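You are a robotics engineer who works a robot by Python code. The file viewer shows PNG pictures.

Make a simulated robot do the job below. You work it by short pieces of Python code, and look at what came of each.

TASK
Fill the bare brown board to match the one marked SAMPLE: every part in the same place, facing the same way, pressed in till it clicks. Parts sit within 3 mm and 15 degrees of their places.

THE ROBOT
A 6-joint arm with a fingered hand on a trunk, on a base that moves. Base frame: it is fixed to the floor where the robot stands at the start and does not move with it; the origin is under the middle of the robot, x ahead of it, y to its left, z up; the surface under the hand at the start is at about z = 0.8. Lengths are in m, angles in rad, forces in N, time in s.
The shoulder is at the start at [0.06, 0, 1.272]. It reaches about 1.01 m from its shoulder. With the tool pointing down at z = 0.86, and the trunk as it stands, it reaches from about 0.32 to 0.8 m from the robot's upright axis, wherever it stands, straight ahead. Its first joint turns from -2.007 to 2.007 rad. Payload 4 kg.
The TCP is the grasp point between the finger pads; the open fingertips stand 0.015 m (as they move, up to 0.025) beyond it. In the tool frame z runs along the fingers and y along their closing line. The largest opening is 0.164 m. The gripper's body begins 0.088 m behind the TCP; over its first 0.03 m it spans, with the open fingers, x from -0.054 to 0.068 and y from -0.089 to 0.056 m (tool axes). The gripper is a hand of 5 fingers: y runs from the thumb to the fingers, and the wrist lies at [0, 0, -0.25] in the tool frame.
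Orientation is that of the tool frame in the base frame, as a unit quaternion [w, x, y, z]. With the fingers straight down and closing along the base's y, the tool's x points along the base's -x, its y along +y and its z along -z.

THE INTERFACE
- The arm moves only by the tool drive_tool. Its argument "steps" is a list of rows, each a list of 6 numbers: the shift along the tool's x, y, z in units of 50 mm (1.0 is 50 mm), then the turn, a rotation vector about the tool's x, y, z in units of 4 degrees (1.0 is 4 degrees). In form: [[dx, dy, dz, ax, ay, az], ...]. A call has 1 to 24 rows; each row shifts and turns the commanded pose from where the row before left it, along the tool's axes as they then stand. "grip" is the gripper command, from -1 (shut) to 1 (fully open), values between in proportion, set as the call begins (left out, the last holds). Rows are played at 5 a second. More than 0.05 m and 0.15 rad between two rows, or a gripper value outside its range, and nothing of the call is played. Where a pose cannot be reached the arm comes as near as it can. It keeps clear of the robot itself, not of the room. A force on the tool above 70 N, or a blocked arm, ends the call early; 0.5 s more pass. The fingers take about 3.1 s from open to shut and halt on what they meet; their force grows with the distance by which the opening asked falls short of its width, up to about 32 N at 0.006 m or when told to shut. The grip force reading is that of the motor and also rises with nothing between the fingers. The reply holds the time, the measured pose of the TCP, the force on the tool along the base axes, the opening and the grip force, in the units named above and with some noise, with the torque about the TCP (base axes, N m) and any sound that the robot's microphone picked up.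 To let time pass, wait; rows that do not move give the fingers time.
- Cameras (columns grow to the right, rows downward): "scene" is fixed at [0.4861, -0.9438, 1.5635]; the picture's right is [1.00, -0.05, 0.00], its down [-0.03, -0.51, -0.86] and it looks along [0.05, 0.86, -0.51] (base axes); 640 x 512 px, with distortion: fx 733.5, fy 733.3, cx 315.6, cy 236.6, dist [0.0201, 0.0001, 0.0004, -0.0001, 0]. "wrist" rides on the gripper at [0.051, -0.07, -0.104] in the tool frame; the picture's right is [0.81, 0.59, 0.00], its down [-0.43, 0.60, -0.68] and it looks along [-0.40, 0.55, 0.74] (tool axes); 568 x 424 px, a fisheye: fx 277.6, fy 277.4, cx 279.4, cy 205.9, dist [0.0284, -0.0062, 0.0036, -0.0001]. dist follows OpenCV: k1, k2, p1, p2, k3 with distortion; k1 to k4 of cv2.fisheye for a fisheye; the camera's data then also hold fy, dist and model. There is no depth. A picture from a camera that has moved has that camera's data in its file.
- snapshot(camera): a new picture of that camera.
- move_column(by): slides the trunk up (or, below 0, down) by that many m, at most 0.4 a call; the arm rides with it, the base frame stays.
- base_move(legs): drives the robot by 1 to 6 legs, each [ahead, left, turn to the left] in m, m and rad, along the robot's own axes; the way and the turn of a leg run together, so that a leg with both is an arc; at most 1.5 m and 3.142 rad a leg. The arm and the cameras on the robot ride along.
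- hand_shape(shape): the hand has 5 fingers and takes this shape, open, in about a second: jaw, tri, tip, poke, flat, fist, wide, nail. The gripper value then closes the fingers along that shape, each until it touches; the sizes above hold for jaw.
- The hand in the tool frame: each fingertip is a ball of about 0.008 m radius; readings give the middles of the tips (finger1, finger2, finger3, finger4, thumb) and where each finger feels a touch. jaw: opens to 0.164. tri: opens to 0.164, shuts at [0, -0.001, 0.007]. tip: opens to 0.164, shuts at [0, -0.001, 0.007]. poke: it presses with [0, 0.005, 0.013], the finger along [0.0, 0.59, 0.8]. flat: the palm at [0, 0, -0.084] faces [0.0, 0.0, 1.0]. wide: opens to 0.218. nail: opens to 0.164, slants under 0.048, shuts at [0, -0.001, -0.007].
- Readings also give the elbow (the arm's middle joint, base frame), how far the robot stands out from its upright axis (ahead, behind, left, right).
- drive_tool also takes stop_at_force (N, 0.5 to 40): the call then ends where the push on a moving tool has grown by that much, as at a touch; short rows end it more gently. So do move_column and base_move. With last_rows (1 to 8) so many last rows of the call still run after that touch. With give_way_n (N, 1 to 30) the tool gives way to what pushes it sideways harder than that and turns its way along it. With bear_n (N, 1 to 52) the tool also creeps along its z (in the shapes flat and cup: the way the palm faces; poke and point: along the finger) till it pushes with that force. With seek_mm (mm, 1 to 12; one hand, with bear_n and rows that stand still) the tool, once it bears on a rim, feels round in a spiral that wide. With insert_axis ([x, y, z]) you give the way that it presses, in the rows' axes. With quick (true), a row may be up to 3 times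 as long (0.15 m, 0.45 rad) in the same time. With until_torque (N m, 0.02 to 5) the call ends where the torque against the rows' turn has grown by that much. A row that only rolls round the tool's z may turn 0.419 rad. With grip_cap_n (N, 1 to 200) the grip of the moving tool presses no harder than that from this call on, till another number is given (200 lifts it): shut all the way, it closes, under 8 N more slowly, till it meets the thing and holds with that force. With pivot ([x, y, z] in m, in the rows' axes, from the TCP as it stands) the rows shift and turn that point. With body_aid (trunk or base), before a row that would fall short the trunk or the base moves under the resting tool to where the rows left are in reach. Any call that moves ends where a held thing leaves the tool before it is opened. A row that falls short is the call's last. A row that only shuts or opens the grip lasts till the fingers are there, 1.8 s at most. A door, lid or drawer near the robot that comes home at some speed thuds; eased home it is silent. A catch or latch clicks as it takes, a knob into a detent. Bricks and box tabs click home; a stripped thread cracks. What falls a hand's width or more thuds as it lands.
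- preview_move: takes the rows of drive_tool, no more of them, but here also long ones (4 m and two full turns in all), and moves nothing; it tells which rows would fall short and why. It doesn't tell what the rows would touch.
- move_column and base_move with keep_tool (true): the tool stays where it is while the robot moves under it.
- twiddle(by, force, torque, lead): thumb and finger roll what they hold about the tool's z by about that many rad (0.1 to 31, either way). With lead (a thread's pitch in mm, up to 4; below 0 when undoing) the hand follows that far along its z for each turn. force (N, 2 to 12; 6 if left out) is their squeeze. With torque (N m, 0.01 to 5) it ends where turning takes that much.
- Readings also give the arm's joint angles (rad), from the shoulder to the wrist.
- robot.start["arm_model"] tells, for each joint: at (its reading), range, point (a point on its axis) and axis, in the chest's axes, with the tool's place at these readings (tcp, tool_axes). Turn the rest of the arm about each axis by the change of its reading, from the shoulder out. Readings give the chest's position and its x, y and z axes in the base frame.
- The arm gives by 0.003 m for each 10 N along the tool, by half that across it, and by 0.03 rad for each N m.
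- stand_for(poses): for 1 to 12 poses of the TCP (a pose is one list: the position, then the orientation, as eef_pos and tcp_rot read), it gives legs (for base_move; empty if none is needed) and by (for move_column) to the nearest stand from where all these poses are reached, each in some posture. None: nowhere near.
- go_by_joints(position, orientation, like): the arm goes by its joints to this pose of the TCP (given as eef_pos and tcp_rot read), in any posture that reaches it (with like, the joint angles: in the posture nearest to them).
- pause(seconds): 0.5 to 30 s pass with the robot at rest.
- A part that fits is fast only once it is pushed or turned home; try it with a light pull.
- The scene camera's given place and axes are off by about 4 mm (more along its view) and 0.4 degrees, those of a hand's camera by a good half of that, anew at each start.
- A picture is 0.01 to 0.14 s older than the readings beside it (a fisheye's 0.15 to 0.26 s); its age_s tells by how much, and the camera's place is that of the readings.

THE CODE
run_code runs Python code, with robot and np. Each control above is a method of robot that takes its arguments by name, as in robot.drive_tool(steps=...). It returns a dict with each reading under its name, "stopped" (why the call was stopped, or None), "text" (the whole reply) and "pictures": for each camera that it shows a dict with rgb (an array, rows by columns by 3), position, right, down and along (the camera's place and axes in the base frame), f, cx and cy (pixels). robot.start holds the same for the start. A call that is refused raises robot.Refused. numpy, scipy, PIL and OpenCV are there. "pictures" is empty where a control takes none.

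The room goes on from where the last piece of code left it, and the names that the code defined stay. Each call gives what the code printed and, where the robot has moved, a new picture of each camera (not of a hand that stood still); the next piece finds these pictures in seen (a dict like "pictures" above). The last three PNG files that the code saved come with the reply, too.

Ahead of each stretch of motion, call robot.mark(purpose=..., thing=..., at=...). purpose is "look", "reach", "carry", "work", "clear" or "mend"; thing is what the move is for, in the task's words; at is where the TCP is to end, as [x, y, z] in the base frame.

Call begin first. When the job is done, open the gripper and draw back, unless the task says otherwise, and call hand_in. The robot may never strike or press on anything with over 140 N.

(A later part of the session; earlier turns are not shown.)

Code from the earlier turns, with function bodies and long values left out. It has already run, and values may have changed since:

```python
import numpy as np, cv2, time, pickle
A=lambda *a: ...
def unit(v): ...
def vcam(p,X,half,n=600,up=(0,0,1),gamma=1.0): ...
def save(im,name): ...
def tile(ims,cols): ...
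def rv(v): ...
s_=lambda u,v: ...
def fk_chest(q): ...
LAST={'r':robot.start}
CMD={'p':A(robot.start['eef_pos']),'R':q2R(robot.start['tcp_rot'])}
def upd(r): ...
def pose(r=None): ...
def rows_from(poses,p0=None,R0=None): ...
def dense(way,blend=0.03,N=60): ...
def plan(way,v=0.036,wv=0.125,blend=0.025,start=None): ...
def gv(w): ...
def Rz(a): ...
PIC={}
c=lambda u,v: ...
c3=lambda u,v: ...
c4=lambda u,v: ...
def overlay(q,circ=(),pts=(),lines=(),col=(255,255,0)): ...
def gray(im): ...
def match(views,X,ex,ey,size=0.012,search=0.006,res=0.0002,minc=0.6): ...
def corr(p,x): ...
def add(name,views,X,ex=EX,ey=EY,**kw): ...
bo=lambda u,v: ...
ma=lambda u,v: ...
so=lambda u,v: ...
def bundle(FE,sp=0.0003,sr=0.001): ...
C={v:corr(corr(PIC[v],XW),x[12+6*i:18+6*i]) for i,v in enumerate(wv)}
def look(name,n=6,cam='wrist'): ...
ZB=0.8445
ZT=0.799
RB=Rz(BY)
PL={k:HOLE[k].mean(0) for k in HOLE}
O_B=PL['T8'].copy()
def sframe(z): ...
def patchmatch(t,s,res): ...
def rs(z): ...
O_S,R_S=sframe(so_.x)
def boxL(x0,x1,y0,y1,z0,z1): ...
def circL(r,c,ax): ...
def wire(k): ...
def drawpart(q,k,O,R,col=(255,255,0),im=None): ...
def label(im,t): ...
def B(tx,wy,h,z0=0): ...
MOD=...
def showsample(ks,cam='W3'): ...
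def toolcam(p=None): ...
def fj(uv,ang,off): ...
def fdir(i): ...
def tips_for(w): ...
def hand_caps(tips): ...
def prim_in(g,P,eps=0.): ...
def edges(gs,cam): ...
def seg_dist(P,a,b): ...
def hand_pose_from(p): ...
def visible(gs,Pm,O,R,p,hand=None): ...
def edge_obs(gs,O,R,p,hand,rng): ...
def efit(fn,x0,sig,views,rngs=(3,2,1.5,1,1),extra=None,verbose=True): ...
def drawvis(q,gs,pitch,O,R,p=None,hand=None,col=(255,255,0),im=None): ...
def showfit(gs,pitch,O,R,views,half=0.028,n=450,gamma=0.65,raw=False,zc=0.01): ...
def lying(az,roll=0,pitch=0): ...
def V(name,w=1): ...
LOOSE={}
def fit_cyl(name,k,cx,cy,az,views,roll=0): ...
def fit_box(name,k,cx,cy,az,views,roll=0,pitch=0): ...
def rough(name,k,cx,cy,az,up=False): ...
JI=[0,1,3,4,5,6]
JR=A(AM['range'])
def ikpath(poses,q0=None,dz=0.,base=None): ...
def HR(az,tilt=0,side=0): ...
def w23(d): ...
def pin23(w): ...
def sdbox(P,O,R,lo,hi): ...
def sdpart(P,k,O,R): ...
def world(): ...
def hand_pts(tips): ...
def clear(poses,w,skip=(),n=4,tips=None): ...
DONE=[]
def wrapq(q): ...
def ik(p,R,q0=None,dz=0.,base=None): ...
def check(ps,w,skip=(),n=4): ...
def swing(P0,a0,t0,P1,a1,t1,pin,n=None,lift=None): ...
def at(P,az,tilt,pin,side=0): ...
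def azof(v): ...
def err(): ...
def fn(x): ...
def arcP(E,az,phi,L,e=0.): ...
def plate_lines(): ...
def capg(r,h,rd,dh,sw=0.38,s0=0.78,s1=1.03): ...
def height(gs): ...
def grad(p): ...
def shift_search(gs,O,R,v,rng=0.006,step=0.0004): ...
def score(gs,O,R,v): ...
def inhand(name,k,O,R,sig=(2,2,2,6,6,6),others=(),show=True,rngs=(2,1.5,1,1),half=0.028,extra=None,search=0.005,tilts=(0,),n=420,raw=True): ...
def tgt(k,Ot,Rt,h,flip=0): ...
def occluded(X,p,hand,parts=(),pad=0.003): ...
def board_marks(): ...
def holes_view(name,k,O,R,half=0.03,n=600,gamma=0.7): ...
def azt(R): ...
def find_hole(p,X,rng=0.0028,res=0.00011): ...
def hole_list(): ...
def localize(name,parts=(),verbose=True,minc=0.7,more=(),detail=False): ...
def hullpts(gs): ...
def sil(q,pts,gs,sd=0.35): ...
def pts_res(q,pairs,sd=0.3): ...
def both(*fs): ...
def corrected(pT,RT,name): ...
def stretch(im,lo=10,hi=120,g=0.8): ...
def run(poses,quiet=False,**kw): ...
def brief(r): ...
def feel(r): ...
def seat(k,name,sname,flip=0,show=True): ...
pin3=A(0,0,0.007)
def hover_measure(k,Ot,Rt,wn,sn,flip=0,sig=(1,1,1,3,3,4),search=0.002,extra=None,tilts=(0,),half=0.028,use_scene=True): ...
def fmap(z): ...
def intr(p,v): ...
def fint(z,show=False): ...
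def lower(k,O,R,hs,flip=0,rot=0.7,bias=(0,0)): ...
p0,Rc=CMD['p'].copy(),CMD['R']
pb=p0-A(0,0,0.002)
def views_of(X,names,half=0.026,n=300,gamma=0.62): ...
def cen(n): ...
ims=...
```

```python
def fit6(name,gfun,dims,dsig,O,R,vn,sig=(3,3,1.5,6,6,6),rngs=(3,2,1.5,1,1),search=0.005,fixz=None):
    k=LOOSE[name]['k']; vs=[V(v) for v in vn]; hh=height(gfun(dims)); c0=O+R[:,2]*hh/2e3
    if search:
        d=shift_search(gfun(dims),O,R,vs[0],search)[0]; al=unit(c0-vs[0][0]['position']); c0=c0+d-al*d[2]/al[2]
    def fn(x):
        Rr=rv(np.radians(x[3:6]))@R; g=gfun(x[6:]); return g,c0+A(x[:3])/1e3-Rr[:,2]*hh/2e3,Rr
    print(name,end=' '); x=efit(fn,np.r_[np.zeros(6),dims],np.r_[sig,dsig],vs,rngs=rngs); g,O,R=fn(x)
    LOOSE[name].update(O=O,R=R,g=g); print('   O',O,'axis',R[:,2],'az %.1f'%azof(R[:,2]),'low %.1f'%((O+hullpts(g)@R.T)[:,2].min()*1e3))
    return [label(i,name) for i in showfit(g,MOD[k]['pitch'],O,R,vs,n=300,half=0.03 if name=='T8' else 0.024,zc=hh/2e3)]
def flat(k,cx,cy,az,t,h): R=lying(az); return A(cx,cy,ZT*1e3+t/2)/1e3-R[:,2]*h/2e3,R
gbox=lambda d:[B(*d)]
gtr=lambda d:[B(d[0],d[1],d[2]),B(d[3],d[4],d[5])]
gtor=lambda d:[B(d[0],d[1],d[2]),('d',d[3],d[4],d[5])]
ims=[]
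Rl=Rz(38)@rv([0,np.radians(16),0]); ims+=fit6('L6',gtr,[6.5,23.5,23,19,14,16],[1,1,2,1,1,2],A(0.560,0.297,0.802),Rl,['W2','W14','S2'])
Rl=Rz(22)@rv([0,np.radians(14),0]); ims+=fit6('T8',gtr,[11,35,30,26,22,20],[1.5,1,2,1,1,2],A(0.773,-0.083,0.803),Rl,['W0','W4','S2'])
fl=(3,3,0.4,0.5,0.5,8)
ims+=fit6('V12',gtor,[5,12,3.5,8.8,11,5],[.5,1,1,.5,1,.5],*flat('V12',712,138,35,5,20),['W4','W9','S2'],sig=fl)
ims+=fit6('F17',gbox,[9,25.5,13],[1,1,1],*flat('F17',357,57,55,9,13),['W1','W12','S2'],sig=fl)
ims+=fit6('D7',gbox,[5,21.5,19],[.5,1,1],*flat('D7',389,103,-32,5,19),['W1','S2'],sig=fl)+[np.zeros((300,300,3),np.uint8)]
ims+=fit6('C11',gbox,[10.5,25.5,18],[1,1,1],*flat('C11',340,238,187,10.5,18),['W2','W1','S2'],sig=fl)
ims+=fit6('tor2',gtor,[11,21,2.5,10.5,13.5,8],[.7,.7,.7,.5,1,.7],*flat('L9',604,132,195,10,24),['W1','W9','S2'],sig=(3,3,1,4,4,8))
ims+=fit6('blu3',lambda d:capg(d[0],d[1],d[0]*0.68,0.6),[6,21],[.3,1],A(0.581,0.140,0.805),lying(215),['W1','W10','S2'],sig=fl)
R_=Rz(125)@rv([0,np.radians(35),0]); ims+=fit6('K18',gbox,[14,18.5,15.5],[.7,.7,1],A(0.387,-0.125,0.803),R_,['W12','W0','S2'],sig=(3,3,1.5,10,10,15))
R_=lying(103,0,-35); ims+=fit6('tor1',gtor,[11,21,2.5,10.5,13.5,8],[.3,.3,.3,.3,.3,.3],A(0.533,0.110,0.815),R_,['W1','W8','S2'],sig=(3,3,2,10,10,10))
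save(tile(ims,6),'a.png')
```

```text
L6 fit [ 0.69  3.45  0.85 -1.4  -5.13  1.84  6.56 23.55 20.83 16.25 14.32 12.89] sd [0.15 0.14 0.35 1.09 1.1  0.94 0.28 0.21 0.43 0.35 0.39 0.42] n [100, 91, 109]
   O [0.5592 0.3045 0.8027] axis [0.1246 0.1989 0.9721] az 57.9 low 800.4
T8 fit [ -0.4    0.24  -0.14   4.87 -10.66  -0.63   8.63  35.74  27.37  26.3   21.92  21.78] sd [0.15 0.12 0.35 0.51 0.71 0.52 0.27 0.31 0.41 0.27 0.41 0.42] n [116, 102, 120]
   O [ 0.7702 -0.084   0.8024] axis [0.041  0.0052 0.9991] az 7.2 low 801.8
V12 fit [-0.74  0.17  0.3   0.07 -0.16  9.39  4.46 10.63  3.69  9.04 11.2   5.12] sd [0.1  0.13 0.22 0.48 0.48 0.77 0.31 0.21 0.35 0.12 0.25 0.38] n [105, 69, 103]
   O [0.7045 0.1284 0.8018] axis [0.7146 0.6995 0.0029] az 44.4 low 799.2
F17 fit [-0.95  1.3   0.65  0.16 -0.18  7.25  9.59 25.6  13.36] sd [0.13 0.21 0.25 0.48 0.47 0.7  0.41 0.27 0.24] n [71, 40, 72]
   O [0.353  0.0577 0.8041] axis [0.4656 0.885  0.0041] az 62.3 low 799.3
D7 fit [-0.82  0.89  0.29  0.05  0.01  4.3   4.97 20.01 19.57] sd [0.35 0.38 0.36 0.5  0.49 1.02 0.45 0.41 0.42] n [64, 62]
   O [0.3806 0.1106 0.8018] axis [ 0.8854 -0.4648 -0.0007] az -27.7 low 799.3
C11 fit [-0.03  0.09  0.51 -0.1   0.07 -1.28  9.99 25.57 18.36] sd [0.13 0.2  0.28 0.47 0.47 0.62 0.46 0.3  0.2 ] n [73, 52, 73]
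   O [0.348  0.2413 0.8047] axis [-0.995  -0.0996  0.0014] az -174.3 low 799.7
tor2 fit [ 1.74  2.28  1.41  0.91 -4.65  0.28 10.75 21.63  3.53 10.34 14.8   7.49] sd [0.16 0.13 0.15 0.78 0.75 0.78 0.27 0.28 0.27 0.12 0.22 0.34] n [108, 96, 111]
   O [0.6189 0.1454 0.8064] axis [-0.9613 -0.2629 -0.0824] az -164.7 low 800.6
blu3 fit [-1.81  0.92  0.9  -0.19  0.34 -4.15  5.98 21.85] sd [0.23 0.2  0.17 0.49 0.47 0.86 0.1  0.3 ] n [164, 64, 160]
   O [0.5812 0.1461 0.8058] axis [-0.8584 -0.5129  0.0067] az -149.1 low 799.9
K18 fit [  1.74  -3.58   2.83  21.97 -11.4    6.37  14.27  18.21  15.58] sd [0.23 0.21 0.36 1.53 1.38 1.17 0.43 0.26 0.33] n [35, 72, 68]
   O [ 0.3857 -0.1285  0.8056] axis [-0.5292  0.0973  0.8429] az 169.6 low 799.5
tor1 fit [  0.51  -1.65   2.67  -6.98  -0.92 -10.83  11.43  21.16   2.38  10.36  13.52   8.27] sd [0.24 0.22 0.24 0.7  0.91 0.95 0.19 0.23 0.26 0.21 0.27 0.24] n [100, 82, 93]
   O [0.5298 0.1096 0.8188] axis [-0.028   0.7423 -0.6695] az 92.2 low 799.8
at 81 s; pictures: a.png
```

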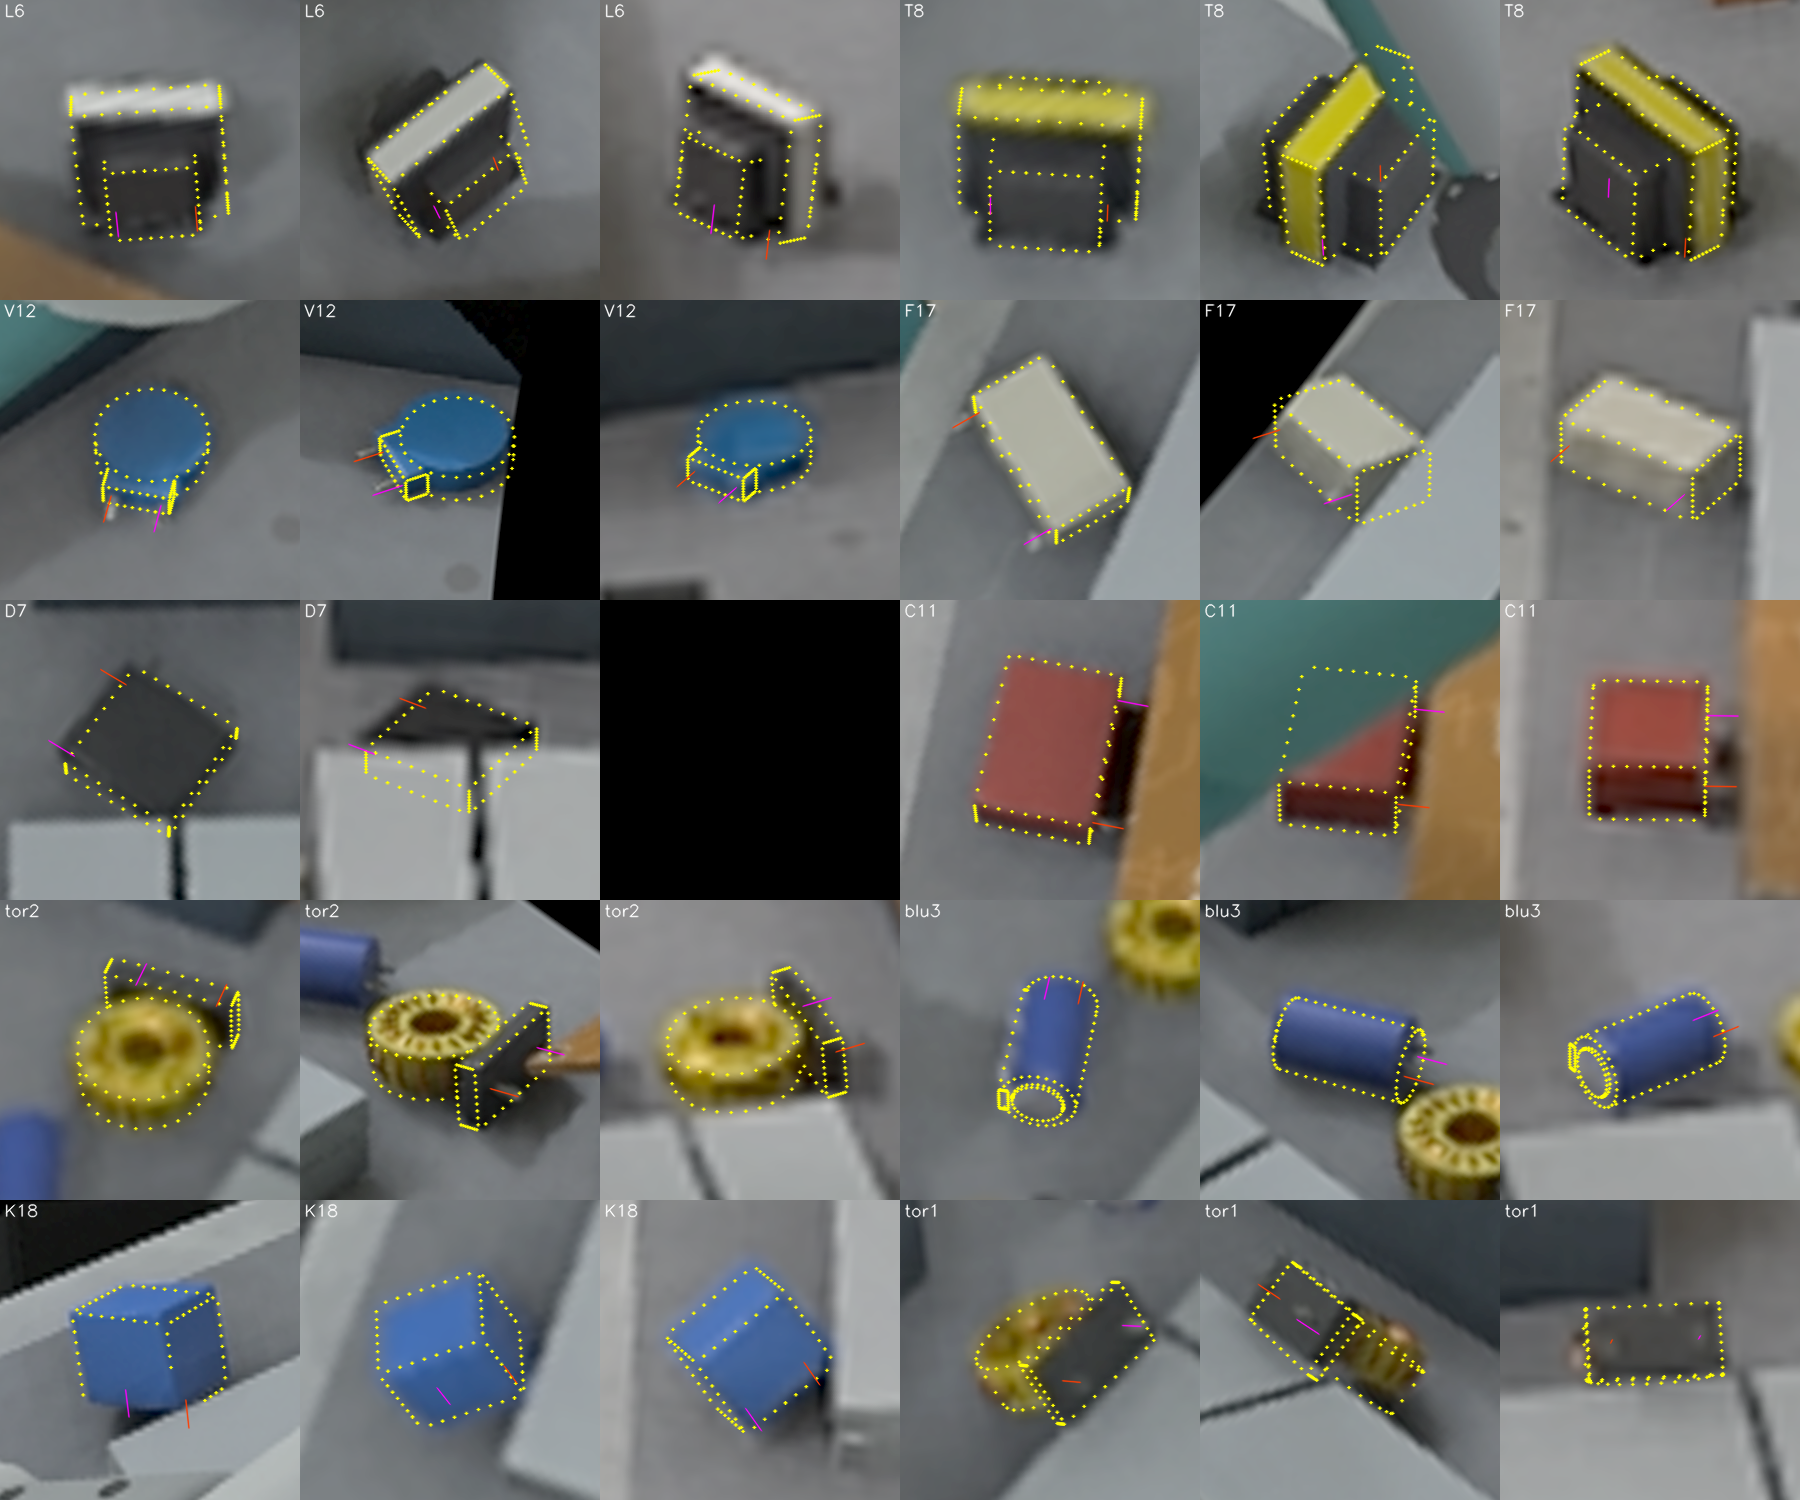

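```python
for n_ in ('L6','T8','V12','F17','C11','K18'): MOD[n_]['g']=LOOSE[n_]['g']
MOD['L9']['g']=gtor([11,21.3,3,10.35,14.2,7.8]); MOD['C13']['g']=capg(6,21.3,4.1,0.6,0.46,0.66,1.03); MOD['C5']['g']=capg(7.4,24.8,5.1,0.7,0.46,0.68,1.03)
MOD['D7']['g']=[B(5,21.5,18)]; O_,R_=flat('D7',389,106,242.3,5,18); LOOSE['D7'].update(O=O_,R=R_)
LOOSE['K18']['R']=LOOSE['K18']['R']
SHAPE=['tip']
def tips_for(w,shape=None):
    rho=w/2+0.008; T=np.array([fdir(i)*rho+A(0,0,0.007) for i in range(5)])
    if (shape or SHAPE[0])=='tip': T[0]=[0.112,-0.0365,-0.0095]; T[3]=[-0.112,-0.0365,-0.0095]
    return T
lib6=open('lib6.py').read()
lib6=lib6.replace("'sample':lambda P:sdbox(P,O_S,R_S,(-0.1,-0.115,-0.15),(0.115,0.115,0)),","'sample':lambda P:sdbox(P,O_S,R_S,(-0.102,-0.115,-0.003),(0.115,0.118,0)),'stand':lambda P:np.maximum(sdbox(P,O_S,RB,(-0.098,-0.098,-0.1),(0.085,0.098,0.1)),(P-O_S)@R_S[:,2]),")
_ik=ik; exec(lib6[lib6.index('def sdbox'):]); open('lib6.py','w').write(lib6)
q=vcam(C['S2'],A(0.72,0.14,0.84),0.13,600); L=[[O_S+RB@A(-0.098,-0.098,ZT-O_S[2]),O_S+RB@A(0.085,-0.098,ZT-O_S[2]),O_S+RB@A(0.085,-0.098,0.035)],[O_S+R_S@A(-0.102,-0.115,0),O_S+R_S@A(0.115,-0.115,0)]]
a=overlay(q,lines=L)
q=vcam(C['S2'],A(0.42,0.14,0.82),0.13,600); L=[[O_B+RB@A(x_,y_,z_) for x_,y_ in ((-0.1,0.121),(-0.1,-0.121),(0.065,-0.121))] for z_ in (0,ZT-ZB)]+[[A(0.3741,-0.3011,ZT)+RB@A(-0.006,y_,0) for y_ in (0,0.8)]]
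save(tile([a,overlay(q,lines=L)],2),'a.png')
def pwidth(k):
    g=MOD[k]['g']; return (2*g[1][1] if g[-1][0]=='d' else 2*g[0][1] if g[0][0]=='c' else 2*g[0][4])/1e3
def pz(k):
    g=MOD[k]['g']; return (g[1][2] if g[-1][0]=='d' else height(g)-(6.5 if height(g)>28 else 5))/1e3
def cand(n,opt,tilt,shape,marg=0.003):
    o=LOOSE[n]; k=o['k']; d=pwidth(k); wc=w23(d); wo=w23(d+2*marg); P=o['O']+o['R'][:,2]*pz(k); P[2]=max(P[2],ZT+0.0083+0.405*(wo-wc)*np.sin(np.radians(max(tilt,0))))
    az=azof(o['R'][:,2])+(180 if opt=='B' else 0); p,R=at(P,az,tilt,pin23(wc)); 
    cl=clear([(p,R),(p+A(0,0,0.02),R)],wo,skip=[n,'table'],n=1,tips=tips_for(wo,shape))[0]
    q1=-np.arctan2(p[1],p[0]); q6=(-np.radians(az-90)-1.571+q1*-1+np.pi)%(2*np.pi)-np.pi
    best=None
    for q0 in ([q1,1,0,1.5,0,0.7,q6],[q1,1,0,1.5,1.2,0.7,q6-1],[q1,1,0,1.5,-1.2,0.7,q6+1]):
        q,e,m=ik(p,R,A(q0)); 
        if e<1e-3 and (best is None or m>best[1]): best=(q,m)
    return cl,(None if best is None else round(float(best[1]),2))
for n_ in LOOSE:
    if n_ in ('T8','L6','K18'): continue
    print(n_,'az %.0f'%azof(LOOSE[n_]['R'][:,2]))
    for opt,ts in (('B',(5,20,40)),('A',(5,25,42))):
        print('   ',opt,[(t,)+(lambda c:(c[0][0],c[0][1],c[0][2],c[1]))(cand(n_,opt,t,'jaw')) for t in ts])
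```

```text
grn1 az -21
    B [(5, -12.0, 'hs1', 'f3.0', 0.36), (20, -11.9, 'hs1', 'f3.0', 1.01), (40, -13.1, 'hs1', 'f3.0', 0.62)]
    A [(5, -9.3, 'hs1', 'f1.0', 0.66), (25, -5.9, 'hs1', 'f2.0', 0.05), (42, -6.6, 'hs1', 'f2.0', None)]
grn2 az -101
    B [(5, -21.2, 'pcb', 'th.0', 0.65), (20, -13.8, 'pcb', 'f1.0', 0.57), (40, -5.2, 'pcb', 'f1.0', 0.32)]
    A [(5, -5.1, 'pcb', 'f3.1', 0.64), (25, -12.6, 'pcb', 'f3.1', 0.46), (42, -17.7, 'pcb', 'f3.1', 0.2)]
blu1 az 143
    B [(5, -24.4, 'stand', 'f1.2', 0.32), (20, -14.3, 'stand', 'f1.2', None), (40, -7.5, 'sample', 'f1.2', None)]
    A [(5, -9.9, 'sample', 'f3.2', 0.47), (25, -18.3, 'stand', 'f3.2', 0.84), (42, -26.7, 'stand', 'f3.2', 0.81)]
blu2 az -155
    B [(5, -12.5, 'sample', 'f1.2', None), (20, -13.6, 'sample', 'body.0', None), (40, -76.5, 'wall', 'body.1', None)]
    A [(5, -10.6, 'sample', 'f4.2', None), (25, -16.2, 'stand', 'f4.2', 0.46), (42, -15.3, 'stand', 'f4.2', 0.97)]
blk2 az -106
    B [(5, -1.7, 'wall', 'f3.2', None), (20, -19.4, 'wall', 'body.1', None), (40, -51.5, 'wall', 'body.1', None)]
    A [(5, -58.4, 'wall', 'body.2', None), (25, -38.2, 'wall', 'body.2', None), (42, -19.3, 'wall', 'body.2', None)]
J20 az 101
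    B [(5, -10.1, 'sample', 'th.2', 0.48), (20, 4.8, 'sample', 'th.1', 0.33), (40, 16.6, 'J16', 'f2.2', None)]
    A [(5, 13.8, 'blu1', 'f3.1', 0.49), (25, 7.1, 'blu1', 'f3.1', 0.43), (42, -14.7, 'sC5', 'body.0', 0.24)]
J16 az 84
    B [(5, -0.9, 'hs2', 'th.0', None), (20, 9.3, 'T8', 'f3.2', None), (40, -6.4, 'T8', 'f3.2', None)]
    A [(5, 12.8, 'T8', 'f1.1', None), (25, 20.9, 'T8', 'f1.0', None), (42, 7.5, 'J20', 'f2.2', None)]
hs1 az 173
    B [(5, -14.0, 'grn1', 'f3.0', 0.7), (20, -13.8, 'grn1', 'f3.0', 0.25), (40, -13.5, 'grn1', 'f3.0', None)]
    A [(5, -10.4, 'sample', 'f4.2', 0.13), (25, -6.4, 'grn1', 'f2.0', 0.93), (42, -7.1, 'grn1', 'f2.0', 0.17)]
hs2 az 50
    B [(5, -34.1, 'wall', 'body.2', None), (20, -6.2, 'wall', 'body.2', None), (40, 8.4, 'blk2', 'f1.0', 0.73)]
    A [(5, 5.2, 'blk2', 'f3.1', None), (25, -12.5, 'wall', 'body.1', None), (42, -62.3, 'wall', 'body.1', None)]
V12 az 44
    B [(5, -42.9, 'stand', 'f4.0', 0.49), (20, -38.7, 'stand', 'f4.0', 0.98), (40, -31.7, 'stand', 'f4.0', 0.96)]
    A [(5, -28.1, 'stand', 'f2.1', 0.55), (25, -37.4, 'stand', 'f2.1', None), (42, -47.3, 'stand', 'f2.2', None)]
F17 az 62
    B [(5, -13.4, 'board', 'th.1', 0.23), (20, -10.0, 'plate', 'f2.0', 0.14), (40, -10.1, 'plate', 'f2.0', 0.15)]
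    A [(5, -14.2, 'plate', 'f3.0', 0.21), (25, -14.1, 'plate', 'f3.0', 0.39), (42, -13.7, 'plate', 'f3.0', 0.57)]
D7 az -118
    B [(5, -11.8, 'board', 'f2.1', 0.31), (20, -16.2, 'board', 'f2.1', 0.46), (40, -25.4, 'board', 'f2.2', 0.52)]
    A [(5, -32.4, 'board', 'th.0', 0.32), (25, -16.9, 'board', 'th.0', 0.2), (42, -13.2, 'plate', 'f2.0', 0.2)]
tor1 az 92
    B [(5, -23.1, 'board', 'f4.1', 0.74), (20, -16.5, 'board', 'f4.0', 0.72), (40, -9.8, 'board', 'f4.0', 0.65)]
    A [(5, -9.0, 'plate', 'f1.0', 0.74), (25, -17.5, 'board', 'f2.1', 0.75), (42, -29.5, 'board', 'f2.1', 0.43)]
tor2 az -165
    B [(5, -10.7, 'plate', 'f4.0', 0.82), (20, -4.4, 'plate', 'f3.0', 0.4), (40, -11.4, 'sample', 'f2.2', -0.27)]
    A [(5, -20.1, 'stand', 'th.0', -0.11), (25, -9.1, 'sJ20', 'th.0', -0.19), (42, -9.3, 'plate', 'f2.0', -0.15)]
C11 az -174
    B [(5, -13.2, 'board', 'f2.1', 0.36), (20, -19.9, 'board', 'f2.1', 0.53), (40, -28.2, 'board', 'f2.1', 0.44)]
    A [(5, -33.0, 'board', 'th.0', 0.38), (25, -26.1, 'board', 'f4.0', 0.22), (42, -14.9, 'board', 'f1.0', 0.19)]
blu3 az -149
    B [(5, -19.3, 'board', 'f1.1', 0.9), (20, -14.2, 'board', 'f1.1', 0.5), (40, -5.4, 'board', 'f1.0', -0.07)]
    A [(5, -11.2, 'board', 'f3.1', 0.22), (25, -9.3, 'board', 'f3.2', 0.35), (42, -9.9, 'plate', 'f2.1', 0.13)]
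at 81 s; pictures: a.png
```

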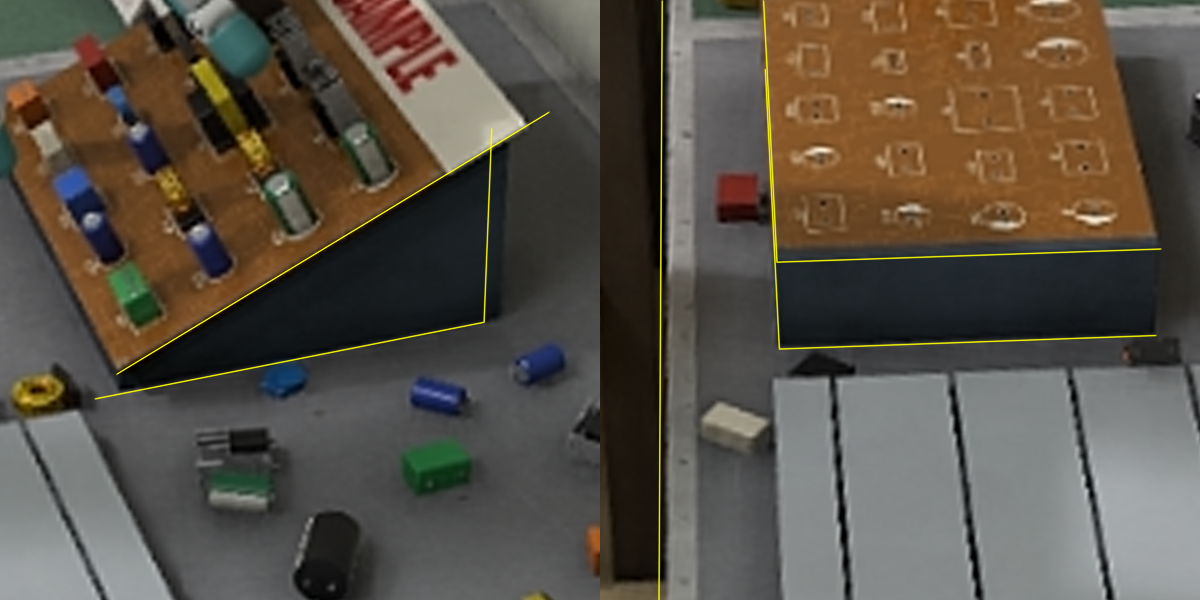

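```python
lib6=open('lib6.py').read().replace("(-0.098,-0.098,-0.1),(0.085,0.098,0.1)","(-0.083,-0.092,-0.1),(0.094,0.092,0.1)").replace("(-0.1,-0.121,-0.05),(0.065,0.121,0)","(-0.1,-0.121,-0.05),(0.064,0.121,0)")
open('lib6.py','w').write(lib6); exec(lib6[lib6.index('def sdbox'):])
robot.mark(purpose='clear',thing='black capacitor C1',at=list(CMD['p']+A(0,0,0.04)))
r=run([(pb+A(0,0.0005,-0.0008),Rc)],grip=gv(0.04))
r=upd(robot.hand_shape(shape='jaw')); SHAPE[0]='jaw'; brief(r); DONE.append('C1')
def grasp23(n,opt,tilt,marg=0.003,zmin=0.008,dz=0.,dz_ax=0.):
    o=LOOSE[n]; k=o['k']; d=pwidth(k); wc=w23(d); wo=w23(d+2*marg); P=o['O']+o['R'][:,2]*(pz(k)+dz_ax); P[2]=max(P[2],ZT+zmin)+dz
    return P,azof(o['R'][:,2])+(180 if opt=='B' else 0),wc,wo
for t in (14,16,18,20):
    P,az,wc,wo=grasp23('J20','B',t); g=at(P,az,t,pin23(wc)); print(t,clear([g,(g[0]+A(0,0,0.025),g[1])],wo,skip=['table'],n=4))
P,az,wc,wo=grasp23('J20','B',18); pin=pin23(wc); print(az)
p0,Rc=CMD['p'],CMD['R']; a0,t0=azt(Rc); print(a0,t0)
P0=p0+Rc@pin
way=[(p0+A(0,0,0.045),Rc)]+swing(P0+A(0,0,0.045),a0%360,t0,A(0.70,0.03,0.91),az,18,pin)+[at(P+A(0,0,0.022),az,18,pin)]
ps=plan(way,v=0.042,wv=0.14,blend=0.03); check(ps,wo)
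```

```text
t 82.0 p [0.4801 0.3561 0.8755] err [-0.9 -0.3 -0. ] F [0.3, -0.1, 2.8] w 0.0184 gf 0.0  {'touch': {2: [6.0, 9.9, 6.7], 3: [-6.8, 9.0, 6.4], 5: [-0.1, -10.1, 7.1]}}
t 83.0 p [0.4809 0.3546 0.8762] err [-0.1 -1.8  0.7] F [0.0, -0.8, -0.3] w 0.1548 gf 0.0  {}
14 [(-4.2, 'sample', 'th.2', 0), (0.4, 'blu1', 'f1.0', 0), (3.0, 'J20', 'f2.0', 0), (12.0, 'hs1', 'f4.0', 0)]
16 [(-1.3, 'sample', 'th.1', 0), (1.5, 'blu1', 'f1.0', 0), (3.0, 'J20', 'f2.0', 0), (12.7, 'hs1', 'f4.0', 0)]
18 [(1.3, 'sample', 'th.1', 0), (2.6, 'blu1', 'f1.0', 0), (3.0, 'J20', 'f2.0', 0), (13.4, 'hs1', 'f4.0', 0)]
20 [(3.0, 'J20', 'f2.0', 0), (3.6, 'blu1', 'f1.0', 0), (4.3, 'sample', 'th.1', 0), (14.2, 'hs1', 'f4.0', 0)]
280.88723925191135
-172.70700490492993 -1.578116252319083
17 rows; q [-0.    1.43  0.    0.75  0.36  1.05 -5.09] err 0.0002 worst (np.float64(-2.17), 13, array([ 0.03,  1.11,  0.  ,  1.19,  0.39,  0.94, -5.17]))
  clear [(5.5, 'sample', 'th.1', 16), (11.9, 'J20', 'f2.0', 16), (17.9, 'sC5', 'th.2', 16), (19.1, 'bC1', 'f4.0', 0)]
at 83 s; pictures: scene, wrist
```

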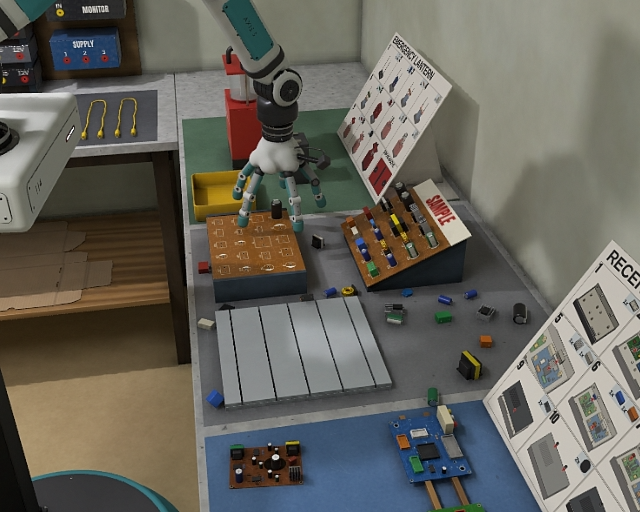

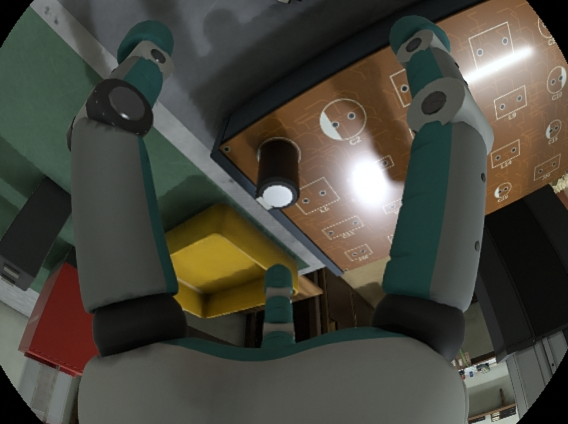

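```python
def conflicts(k,p,R,tips,thr=1.5):
    P,r,nm=hand_pts(tips); X=p+P@R.T; out={}
    for j in PL:
        if j==k: continue
        d=(sdpart(X,j,PL[j],RB)-r).min()*1e3
        if d<thr: out[j]=round(float(d))
    b=(X[:,2]-r-ZB).min()*1e3
    return out
for k in PL:
    if k=='C1': continue
    d=pwidth(k); wc=w23(d)-0.008; P=PL[k]+A(0,0,pz(k)); s=k+': '
    for az in (6.9,186.9):
        for t in (25,42):
            p,R=at(P,az,t,pin23(wc)); s+=' P%d/%d %s'%(az,t,conflicts(k,p,R,tips_for(wc+0.011,'jaw')))
    print(s.replace("'",''))
print()
for k in PL:
    if k=='C1': continue
    g=MOD[k]['g']; t_=2*g[0][1] if g[0][0]=='c' else 16 if k=='L6' else 26 if k=='T8' else g[-1][3] if g[-1][0]=='d' else 2*g[0][2]; s=k+': '
    for az in (6.9,186.9):
        p,R=at(PL[k]+A(0,0,max(height(g)/1e3-0.005,0.009)),az,0,pin3); T=tips_for(t_/1e3+0.004,'tip'); T[1]*=A(1.2,1.2,1); T[2]*=A(1.2,1.2,1)
        s+=' T%d %s'%(az,conflicts(k,p,R,T))
    print(s.replace("'",''))
```

```text
C2:  P6/25 {} P6/42 {} P186/25 {} P186/42 {T8: 0}
Q3:  P6/25 {} P6/42 {} P186/25 {} P186/42 {T8: 0}
Q4:  P6/25 {} P6/42 {} P186/25 {} P186/42 {T8: -4}
C5:  P6/25 {} P6/42 {} P186/25 {} P186/42 {L9: -3}
L6:  P6/25 {C2: -6} P6/42 {C2: -12} P186/25 {C1: 0, C2: -7} P186/42 {C2: 1}
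D7:  P6/25 {C1: -7, Q3: -6, T8: 1} P6/42 {C1: -10, Q3: -12, T8: 1} P186/25 {C1: -5, C2: -5, Q3: -5} P186/42 {C1: 1, C11: -5, C13: -3}
T8:  P6/25 {} P6/42 {C2: -5, Q4: -6} P186/25 {C2: 0} P186/42 {}
L9:  P6/25 {C5: 1} P6/42 {Q3: -3, Q4: 1, C5: -10} P186/25 {Q3: 1, Q4: 0, C5: -1} P186/42 {C15: -7}
C10:  P6/25 {Q4: 1} P6/42 {Q4: -7} P186/25 {} P186/42 {}
C11:  P6/25 {} P6/42 {D7: -3} P186/25 {} P186/42 {F17: -1}
V12:  P6/25 {T8: -5} P6/42 {L6: -7, T8: -13} P186/25 {T8: -2} P186/42 {J16: -1, K18: -4}
C13:  P6/25 {T8: -1} P6/42 {D7: -1, T8: -4} P186/25 {T8: -2} P186/42 {C19: -2}
L14:  P6/25 {T8: -2} P6/42 {T8: -13, C10: -2} P186/25 {T8: -2} P186/42 {K18: 0, J20: -4}
C15:  P6/25 {} P6/42 {L9: -6} P186/25 {C10: 1} P186/42 {J20: 1}
J16:  P6/25 {} P6/42 {C11: 1, V12: 0} P186/25 {} P186/42 {}
F17:  P6/25 {C11: -1} P6/42 {T8: 0, C11: -9, C13: -4} P186/25 {C11: -2, C13: -2} P186/42 {}
K18:  P6/25 {} P6/42 {V12: -5, L14: -4} P186/25 {} P186/42 {}
C19:  P6/25 {} P6/42 {T8: 1, C13: -1} P186/25 {} P186/42 {}
J20:  P6/25 {L14: 0} P6/42 {L14: -8} P186/25 {L14: -4} P186/42 {}

C2:  T6 {} T186 {}
Q3:  T6 {T8: 1} T186 {}
Q4:  T6 {} T186 {}
C5:  T6 {C10: 1} T186 {}
L6:  T6 {C2: 0} T186 {C1: -11}
D7:  T6 {C2: 1} T186 {C2: -8, Q4: -4}
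T8:  T6 {Q3: -2, C13: 1} T186 {C1: 1, Q3: -5}
L9:  T6 {Q4: 0} T186 {C2: -6, Q4: -2}
C10:  T6 {} T186 {Q3: 0, C5: 1}
C11:  T6 {} T186 {T8: -3}
V12:  T6 {} T186 {}
C13:  T6 {T8: -2} T186 {T8: -4}
L14:  T6 {} T186 {}
C15:  T6 {} T186 {T8: 0, C10: -1}
J16:  T6 {} T186 {C11: -1}
F17:  T6 {} T186 {V12: -1}
K18:  T6 {} T186 {C13: -4}
C19:  T6 {} T186 {L14: 0}
J20:  T6 {} T186 {C15: -3}
at 83 s; pictures: none, as the robot has not moved
```

```python
def ikbest(p,R,dz=0.,base=None):
    out=[]
    for q4 in (-2.4,-1.2,0,1.2,2.4):
        for q6 in (-2,0,2):
            for q5 in (0.8,-0.8):
                q,e,m=ik(p,R,A(-np.arctan2(p[1],p[0]),0.8,0,1.9,q4,q5,q6),dz,base)
                q[4]=(q[4]+np.pi)%(2*np.pi)-np.pi; q[6]=(q[6]+np.pi)%(2*np.pi)-np.pi; m=np.minimum(q-JR[:,0],JR[:,1]-q)[JI].min()
                if e<1e-3 and not any(abs(q-o[1]).max()<0.05 for o in out): out.append((m,q))
            if len(out)>=2: return sorted(out,key=lambda o:-o[0])
    return sorted(out,key=lambda o:-o[0])
for t in (-35,-45,-55):
    P,az,wc,wo=grasp23('C11','B',t); g=at(P,az,t,pin23(wc)); print(t,clear([g],wo,n=3,tips=tips_for(wo,'tip')),'wrist',g[0]-g[1][:,2]*0.25)
    for dz in (0,0.15): print('   dz',dz,[(round(m,2),np.round(q,2).tolist()) for m,q in ikbest(*g,dz)])
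for y_ in (-0.05,-0.15,-0.25,-0.35):
    P=A(0.3741,-0.3011,ZT)+RB@A(-0.006+0.017,y_+0.3011,0.008); g=at(P,6.9,-55,pin23(0.04)); print(y_,P,'wrist',g[0]-g[1][:,2]*0.25,[(round(m,2),np.round(q,2).tolist()) for m,q in ikbest(*g)])
for k in ('C11','J20','J16','D7','C15'):
    for az,t in ((6.9,40),(186.9,40)):
        g=at(PL[k]+A(0,0,0.013),az,t,pin23(0.04)); print(k,az,[(round(m,2),np.round(q,2).tolist()) for m,q in ikbest(*g)])
```

```text
-35 [(2.4, 'table', 'f2.0', 0), (3.0, 'C11', 'f2.0', 0), (8.0, 'board', 'f2.0', 0)] wrist [0.1647 0.223  1.0011]
   dz 0 [(np.float64(0.21), [-1.13, 1.1, 0.0, 2.36, 0.74, -0.81, 0.38]), (np.float64(0.2), [-1.13, 1.1, 0.0, 2.36, -2.4, 0.81, -2.76])]
   dz 0.15 [(np.float64(0.56), [-1.13, 1.54, 0.0, 1.97, 0.71, -0.86, 0.43]), (np.float64(0.29), [-1.13, 1.54, 0.0, 1.97, -2.43, 0.86, -2.71])]
-45 [(2.9, 'table', 'f2.0', 0), (3.0, 'C11', 'f2.0', 0), (8.5, 'board', 'f2.0', 0)] wrist [0.1337 0.2199 0.9685]
   dz 0 [(np.float64(0.25), [-1.25, 1.21, 0.0, 2.31, 0.88, -0.99, 0.42]), (np.float64(0.25), [-1.25, 1.21, 0.0, 2.31, -2.26, 0.99, -2.72])]
   dz 0.15 [(np.float64(0.41), [-1.25, 1.64, 0.0, 1.89, 0.87, -1.0, 0.43]), (np.float64(0.29), [-1.25, 1.64, 0.0, 1.89, -2.27, 1.0, -2.71])]
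-55 [(3.0, 'C11', 'f2.0', 0), (3.4, 'table', 'f2.0', 0), (9.0, 'board', 'f2.0', 0)] wrist [0.1089 0.2174 0.931 ]
   dz 0 [(np.float64(0.27), [-1.35, 1.34, 0.0, 2.23, -2.12, 1.14, -2.69]), (np.float64(0.27), [-1.35, 1.34, 0.0, 2.23, 1.02, -1.14, 0.45])]
   dz 0.15 [(np.float64(0.29), [-1.35, 1.75, 0.0, 1.78, 1.04, -1.13, 0.42]), (np.float64(0.28), [-1.35, 1.75, 0.0, 1.78, -2.1, 1.13, -2.72])]
-0.05 [ 0.3549 -0.0505  0.807 ] wrist [ 0.133  -0.0773  0.9359] [(np.float64(-0.06), [0.84, 1.5, 0.0, 2.39, 2.4, 1.47, 2.55]), (np.float64(-0.06), [0.84, 1.5, 0.0, 2.39, -0.74, -1.47, -0.59])]
-0.15 [ 0.3669 -0.1498  0.807 ] wrist [ 0.145  -0.1766  0.9359] [(np.float64(0.24), [1.13, 1.35, 0.0, 2.28, 2.14, 1.17, 2.64]), (np.float64(0.24), [1.13, 1.35, 0.0, 2.28, -1.01, -1.17, -0.5])]
-0.25 [ 0.3789 -0.249   0.807 ] wrist [ 0.157  -0.2759  0.9359] [(np.float64(0.39), [1.24, 1.27, 0.0, 2.1, -1.22, -1.03, -0.26]), (np.float64(0.12), [1.24, 1.27, 0.0, 2.1, 1.93, 1.02, 2.88])]
-0.35 [ 0.3909 -0.3483  0.807 ] wrist [ 0.169  -0.3752  0.9359] [(np.float64(0.45), [1.29, 1.27, 0.0, 1.86, -1.42, -0.96, 0.02]), (np.float64(-0.12), [1.29, 1.27, 0.0, 1.86, 1.72, 0.96, -3.12])]
C11 6.9 [(np.float64(0.14), [-0.64, 1.16, 0.0, 1.35, 0.34, 1.27, 0.31]), (np.float64(0.06), [-0.64, 1.16, 0.0, 1.35, -2.8, -1.27, -2.84])]
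C11 186.9 [(np.float64(0.41), [-1.03, 0.88, 0.0, 2.15, -2.12, 0.64, -0.14]), (np.float64(0.0), [-1.03, 0.88, 0.0, 2.15, 1.03, -0.64, 3.0])]
J20 6.9 [(np.float64(0.34), [-0.37, 1.0, 0.0, 1.76, 0.18, 1.07, 0.1]), (np.float64(-0.09), [-0.37, 1.0, 0.0, 1.76, -2.96, -1.07, -3.04])]
J20 186.9 [(np.float64(0.04), [-0.7, 0.86, 0.0, 2.53, -2.69, 0.92, 0.17]), (np.float64(0.03), [-0.7, 0.86, 0.0, 2.53, 0.46, -0.92, -2.97])]
J16 6.9 [(np.float64(0.22), [-0.67, 1.11, 0.0, 1.49, 0.37, 1.19, 0.3]), (np.float64(0.09), [-0.67, 1.11, 0.0, 1.49, -2.77, -1.19, -2.84])]
J16 186.9 [(np.float64(0.36), [-1.12, 0.87, 0.0, 2.21, -2.07, 0.66, -0.09]), (np.float64(-0.05), [-1.12, 0.87, 0.0, 2.21, 1.07, -0.66, 3.05])]
D7 6.9 [(np.float64(0.08), [-0.55, 1.2, 0.0, 1.27, 0.28, 1.33, 0.27]), (np.float64(0.0), [-0.55, 1.2, 0.0, 1.27, -2.86, -1.33, -2.88])]
D7 186.9 [(np.float64(0.4), [-0.88, 0.87, 0.0, 2.16, -2.29, 0.63, -0.12]), (np.float64(-0.02), [-0.88, 0.87, 0.0, 2.16, 0.85, -0.63, 3.02])]
C15 6.9 [(np.float64(0.26), [-0.35, 1.05, 0.0, 1.63, 0.16, 1.15, 0.11]), (np.float64(-0.12), [-0.35, 1.05, 0.0, 1.63, -2.98, -1.16, -3.03])]
C15 186.9 [(np.float64(0.11), [-0.6, 0.85, 0.0, 2.46, -2.73, 0.85, 0.11]), (np.float64(-0.03), [-0.6, 0.85, 0.0, 2.46, 0.41, -0.85, -3.04])]
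at 83 s; pictures: none, as the robot has not moved
```

```python
lib12=r'''
def fk(q):
    r=LAST['r']; cp=A(r['chest position']); cR=A(r['chest axes']).T; t,R,_=fk_chest(q); return cp+cR@t,cR@R
def jway(q0,q1,n=None,arc=0.):
    """way points along a joint-space move; the TCP is kept on the straight line (plus an arc upward)"""
    n=n or max(3,int(abs(q1-q0).max()/0.15)); p0,p1=fk(q0)[0],fk(q1)[0]; W=[]; q=q0.copy()
    for s in np.arange(1,n+1)/n:
        qq=q0+s*(q1-q0); P=p0+s*(p1-p0)+A(0,0,arc*np.sin(np.pi*s)); qq[[0,1,3]]=q[[0,1,3]] if s>1/n+1e-9 else q0[[0,1,3]]
        for it in range(25):
            e=fk(qq)[0]-P
            if np.linalg.norm(e)<2e-5: break
            J=np.array([(fk(qq+np.eye(7)[j]*1e-5)[0]-P-e)/1e-5 for j in (0,1,3)]).T; d=-J.T@np.linalg.solve(J@J.T+1e-5*np.eye(3),e); qq[[0,1,3]]+=d*min(1,0.2/abs(d).max())
        q=qq; W.append(fk(qq))
    return W
def qnow(): return ik(CMD['p'],CMD['R'])[0]
def jlist(ps,step=1):
    q=None; out=[]
    for p,R in ps: q,e,m=ik(p,R,q); out.append(q)
    return np.round(np.array(out)[::step][:,JI],2)
def pv(ps):
    out=[]
    rows=rows_from(ps)
    t=robot.preview_move(steps=rows[:24] if len(rows)<=24 else rows_from(ps[1::2][:-1]+ps[-1:]))['text']; print('  preview:',t.split('fingertips')[0].strip()[:500])
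'''
open('lib12.py','w').write(lib12); exec(lib12)
P,az,wc,wo=grasp23('C11','B',-46); pin=pin23(wc); g=at(P,az,-46,pin)
up=(CMD['p']+A(0,0,0.05),CMD['R']); pre=(g[0]+A(-0.012,0,0.075),g[1]); hov=(g[0]+A(-0.004,0,0.018),g[1])
q0=ik(*up)[0]; q1=ik(*pre,A(-1.25,1.21,0,2.31,-2.26,0.99,-2.72))[0]
ps=plan([up]+jway(q0,q1)+[pre,hov],v=0.04,wv=0.14)
SHAPE[0]='tip'; check(ps,wo); print(clear(ps[:8],0.164)); print(jlist(ps,2)); pv(ps)
```

```text
27 rows; q [-1.28  1.17  0.    2.35 -2.23  1.   -2.72] err 0.0001 worst (np.float64(0.12), 24, array([-1.3 ,  1.03,  0.  ,  2.45, -2.19,  0.97, -2.75]))
  clear [(2.0, 'board', 'th.0', 17), (12.1, 'table', 'th.0', 26), (13.1, 'C11', 'f3.0', 26), (15.4, 'bC1', 'th.0', 6)]
[(16.3, 'bC1', 'th.0', 7), (22.0, 'bin', 'f4.0', 7), (29.8, 'board', 'f2.0', 0), (58.8, 'sJ16', 'th.0', 0)]
[[-0.68  0.9   1.68  0.1   0.56 -2.68]
 [-0.71  0.82  1.72 -0.03  0.63 -2.68]
 [-0.78  0.82  1.75 -0.23  0.66 -2.69]
 [-0.85  0.83  1.79 -0.43  0.69 -2.69]
 [-0.92  0.84  1.83 -0.62  0.72 -2.7 ]
 [-0.99  0.85  1.89 -0.8   0.75 -2.71]
 [-1.06  0.87  1.95 -0.98  0.77 -2.72]
 [-1.13  0.89  2.03 -1.16  0.8  -2.73]
 [-1.19  0.91  2.11 -1.34  0.83 -2.73]
 [-1.25  0.93  2.19 -1.53  0.86 -2.74]
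 [-1.29  0.95  2.29 -1.72  0.88 -2.75]
 [-1.32  0.97  2.39 -1.94  0.92 -2.76]
 [-1.3   1.03  2.45 -2.19  0.97 -2.75]
 [-1.28  1.17  2.35 -2.23  1.   -2.72]]
  preview: would fall short: row 12, 13 (row 12: the arm would meet the robot's body; short by 0.007 m and 0.087 rad; the last pose is in reach with the trunk moved by 0.05 m; with body_aid the robot looks for a place from which the rows are in reach)
at 83 s; pictures: scene, wrist
```

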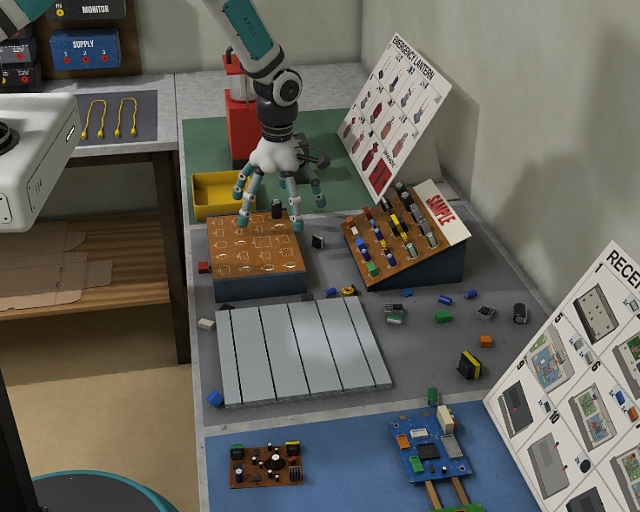

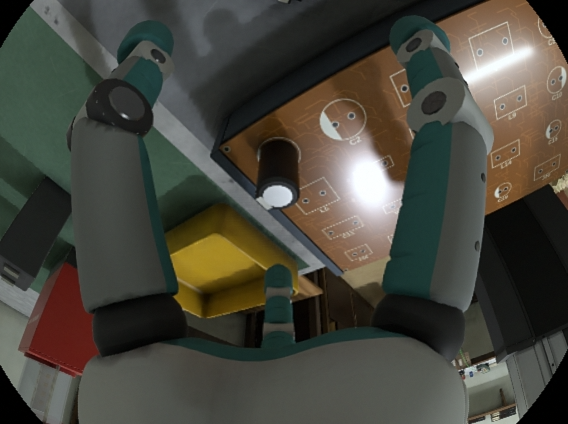

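```python
def column(by,keep=False):
    r=upd(robot.move_column(by=by,keep_tool=True) if keep else robot.move_column(by=by))
    if not keep: CMD['p']=CMD['p']+A(0,0,by)
    brief(r); print('  chest',r['chest position']); return r
robot.mark(purpose='clear',thing='black capacitor C1',at=list(CMD['p']+A(0,0,0.1)))
column(0.10)
r=upd(robot.hand_shape(shape='tip')); SHAPE[0]='tip'
pre=(g[0]+A(-0.010,0,0.07),g[1])
q0=qnow(); q1=ik(*pre,A(-1.25,1.4,0,2.1,-2.26,0.99,-2.72))[0]
ps=plan(jway(q0,q1,arc=0.02)+[pre,hov],v=0.04,wv=0.142)
check(ps,wo); print(clear(ps[:10],0.13)); pv(ps); pv([g])
```

```text
t 84.9 p [0.4808 0.3551 0.974 ] err [-0.2 -1.3 -1.5] F [0.6, -0.9, 0.2] w 0.1637 gf 0.1  {}
  chest [0.0026, 0.0041, 1.3698]
25 rows; q [-1.27  1.46  0.    2.09 -2.25  1.02 -2.69] err 0.0001 worst (np.float64(0.32), 24, array([-1.27,  1.46,  0.  ,  2.09, -2.25,  1.02, -2.69]))
  clear [(12.1, 'table', 'th.0', 24), (12.5, 'board', 'f2.0', 24), (13.1, 'C11', 'f3.0', 24), (50.6, 'bin', 'f1.0', 20)]
[(47.5, 'bC1', 'th.0', 8), (48.5, 'board', 'f4.0', 9), (62.8, 'bin', 'f4.0', 8), (89.0, 'table', 'f4.0', 9)]
  preview: every row is in reach
  preview: every row is in reach
at 86 s; pictures: scene, wrist
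```

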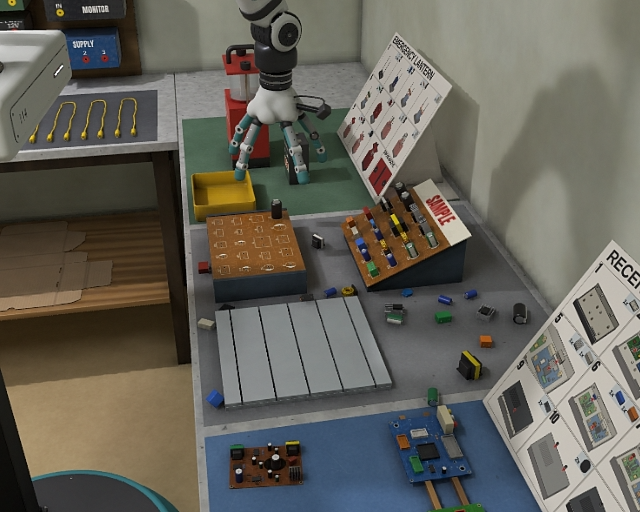

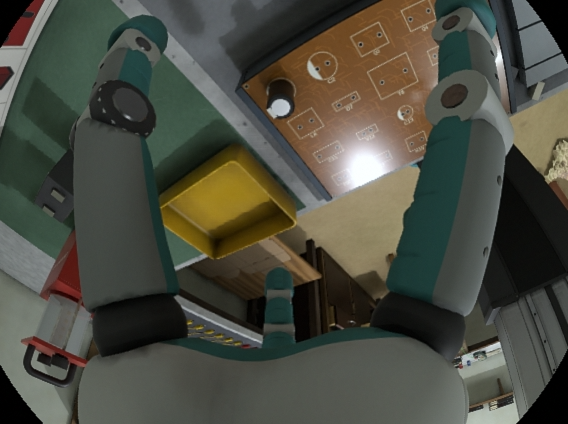

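```python
ps=plan(jway(q0,q1,arc=0.02)+[pre,hov],v=0.043,wv=0.1425); print(len(ps), max(np.linalg.norm(A(x[3:]))*np.radians(4) for x in rows_from(ps)))
if len(ps)>24: ps=ps[1:] if np.linalg.norm(rows_from(ps[1:])[0][3:])*np.radians(4)<0.149 else ps
robot.mark(purpose='reach',thing='red capacitor C11',at=list(g[0]))
r=run(ps,grip=gv(wo+0.003)); feel(r)
look('W26',8); look('S19',8,'scene'); hp,hR=hand_pose_from(C['W26']); print('hand-cmd',np.round((hp-CMD['p'])*1e3,1))
o=LOOSE['C11']
O,R,Ot,Rt=inhand('W26','C11',o['O'],o['R'],sig=(2,2,2,1,2,1),search=0.004,show=False); print('vs map',np.round((O-o['O'])*1e3,1))
def tipsview(name,X,half=0.05,n=550,gamma=0.7,parts=()):
    q=vcam(C[name],X,half,n,gamma=gamma); hp,hR=PIC[name]['tcp'],PIC[name]['R']
    if name[0]=='W': hp,hR=hand_pose_from(C[name])
    elif 'hand' in C[name]: hp,hR=C[name]['hand']
    im=overlay(q,[(hp+hR@t,0.008) for t in PIC[name]['tips'][[1,2,4]]],col=(0,255,255))
    for k,O,R in parts: im=drawvis(q,MOD[k]['g'],MOD[k]['pitch'],O,R,C[name],V(name)[1],im=im)
    return im
C['S19']['hand']=(hp,hR)
save(tile([tipsview('W26',P,parts=[('C11',O,R)]),tipsview('S19',P,parts=[('C11',o['O'],o['R'])])],2),'a.png')
```

```text
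25 0.14176432110210138
t 91.6 p [0.3047 0.2368 0.8093] err [-1.2 -0.7  0. ] F [-0.4, 0.1, 0.3] w 0.068 gf 0.0  {}
  tips [[23.4, 35.2, 7.2], [-25.2, 34.0, 6.7], [0.2, -40.4, 5.8]] q [-1.279, 1.473, 0.0, 2.091, -2.25, 1.03, -2.679]
hand-cmd [-1.2 -0.8 -2.1]
fit [-0.84  0.3   0.11  0.1  -1.67 -0.3 ] sd [1.29 0.37 0.26 0.89 0.86 0.66] n [60]
 score 0.33 base [0.3463 0.2393 0.8032] axis [-0.9945 -0.1012 -0.0277] yaz 95.8 | tool: base [-1.5 26.1 32.8] axis [-0.0025 -0.7117 -0.7025]
vs map [-1.6 -2.  -1.5]
at 92 s; pictures: scene, wrist, a.png
```

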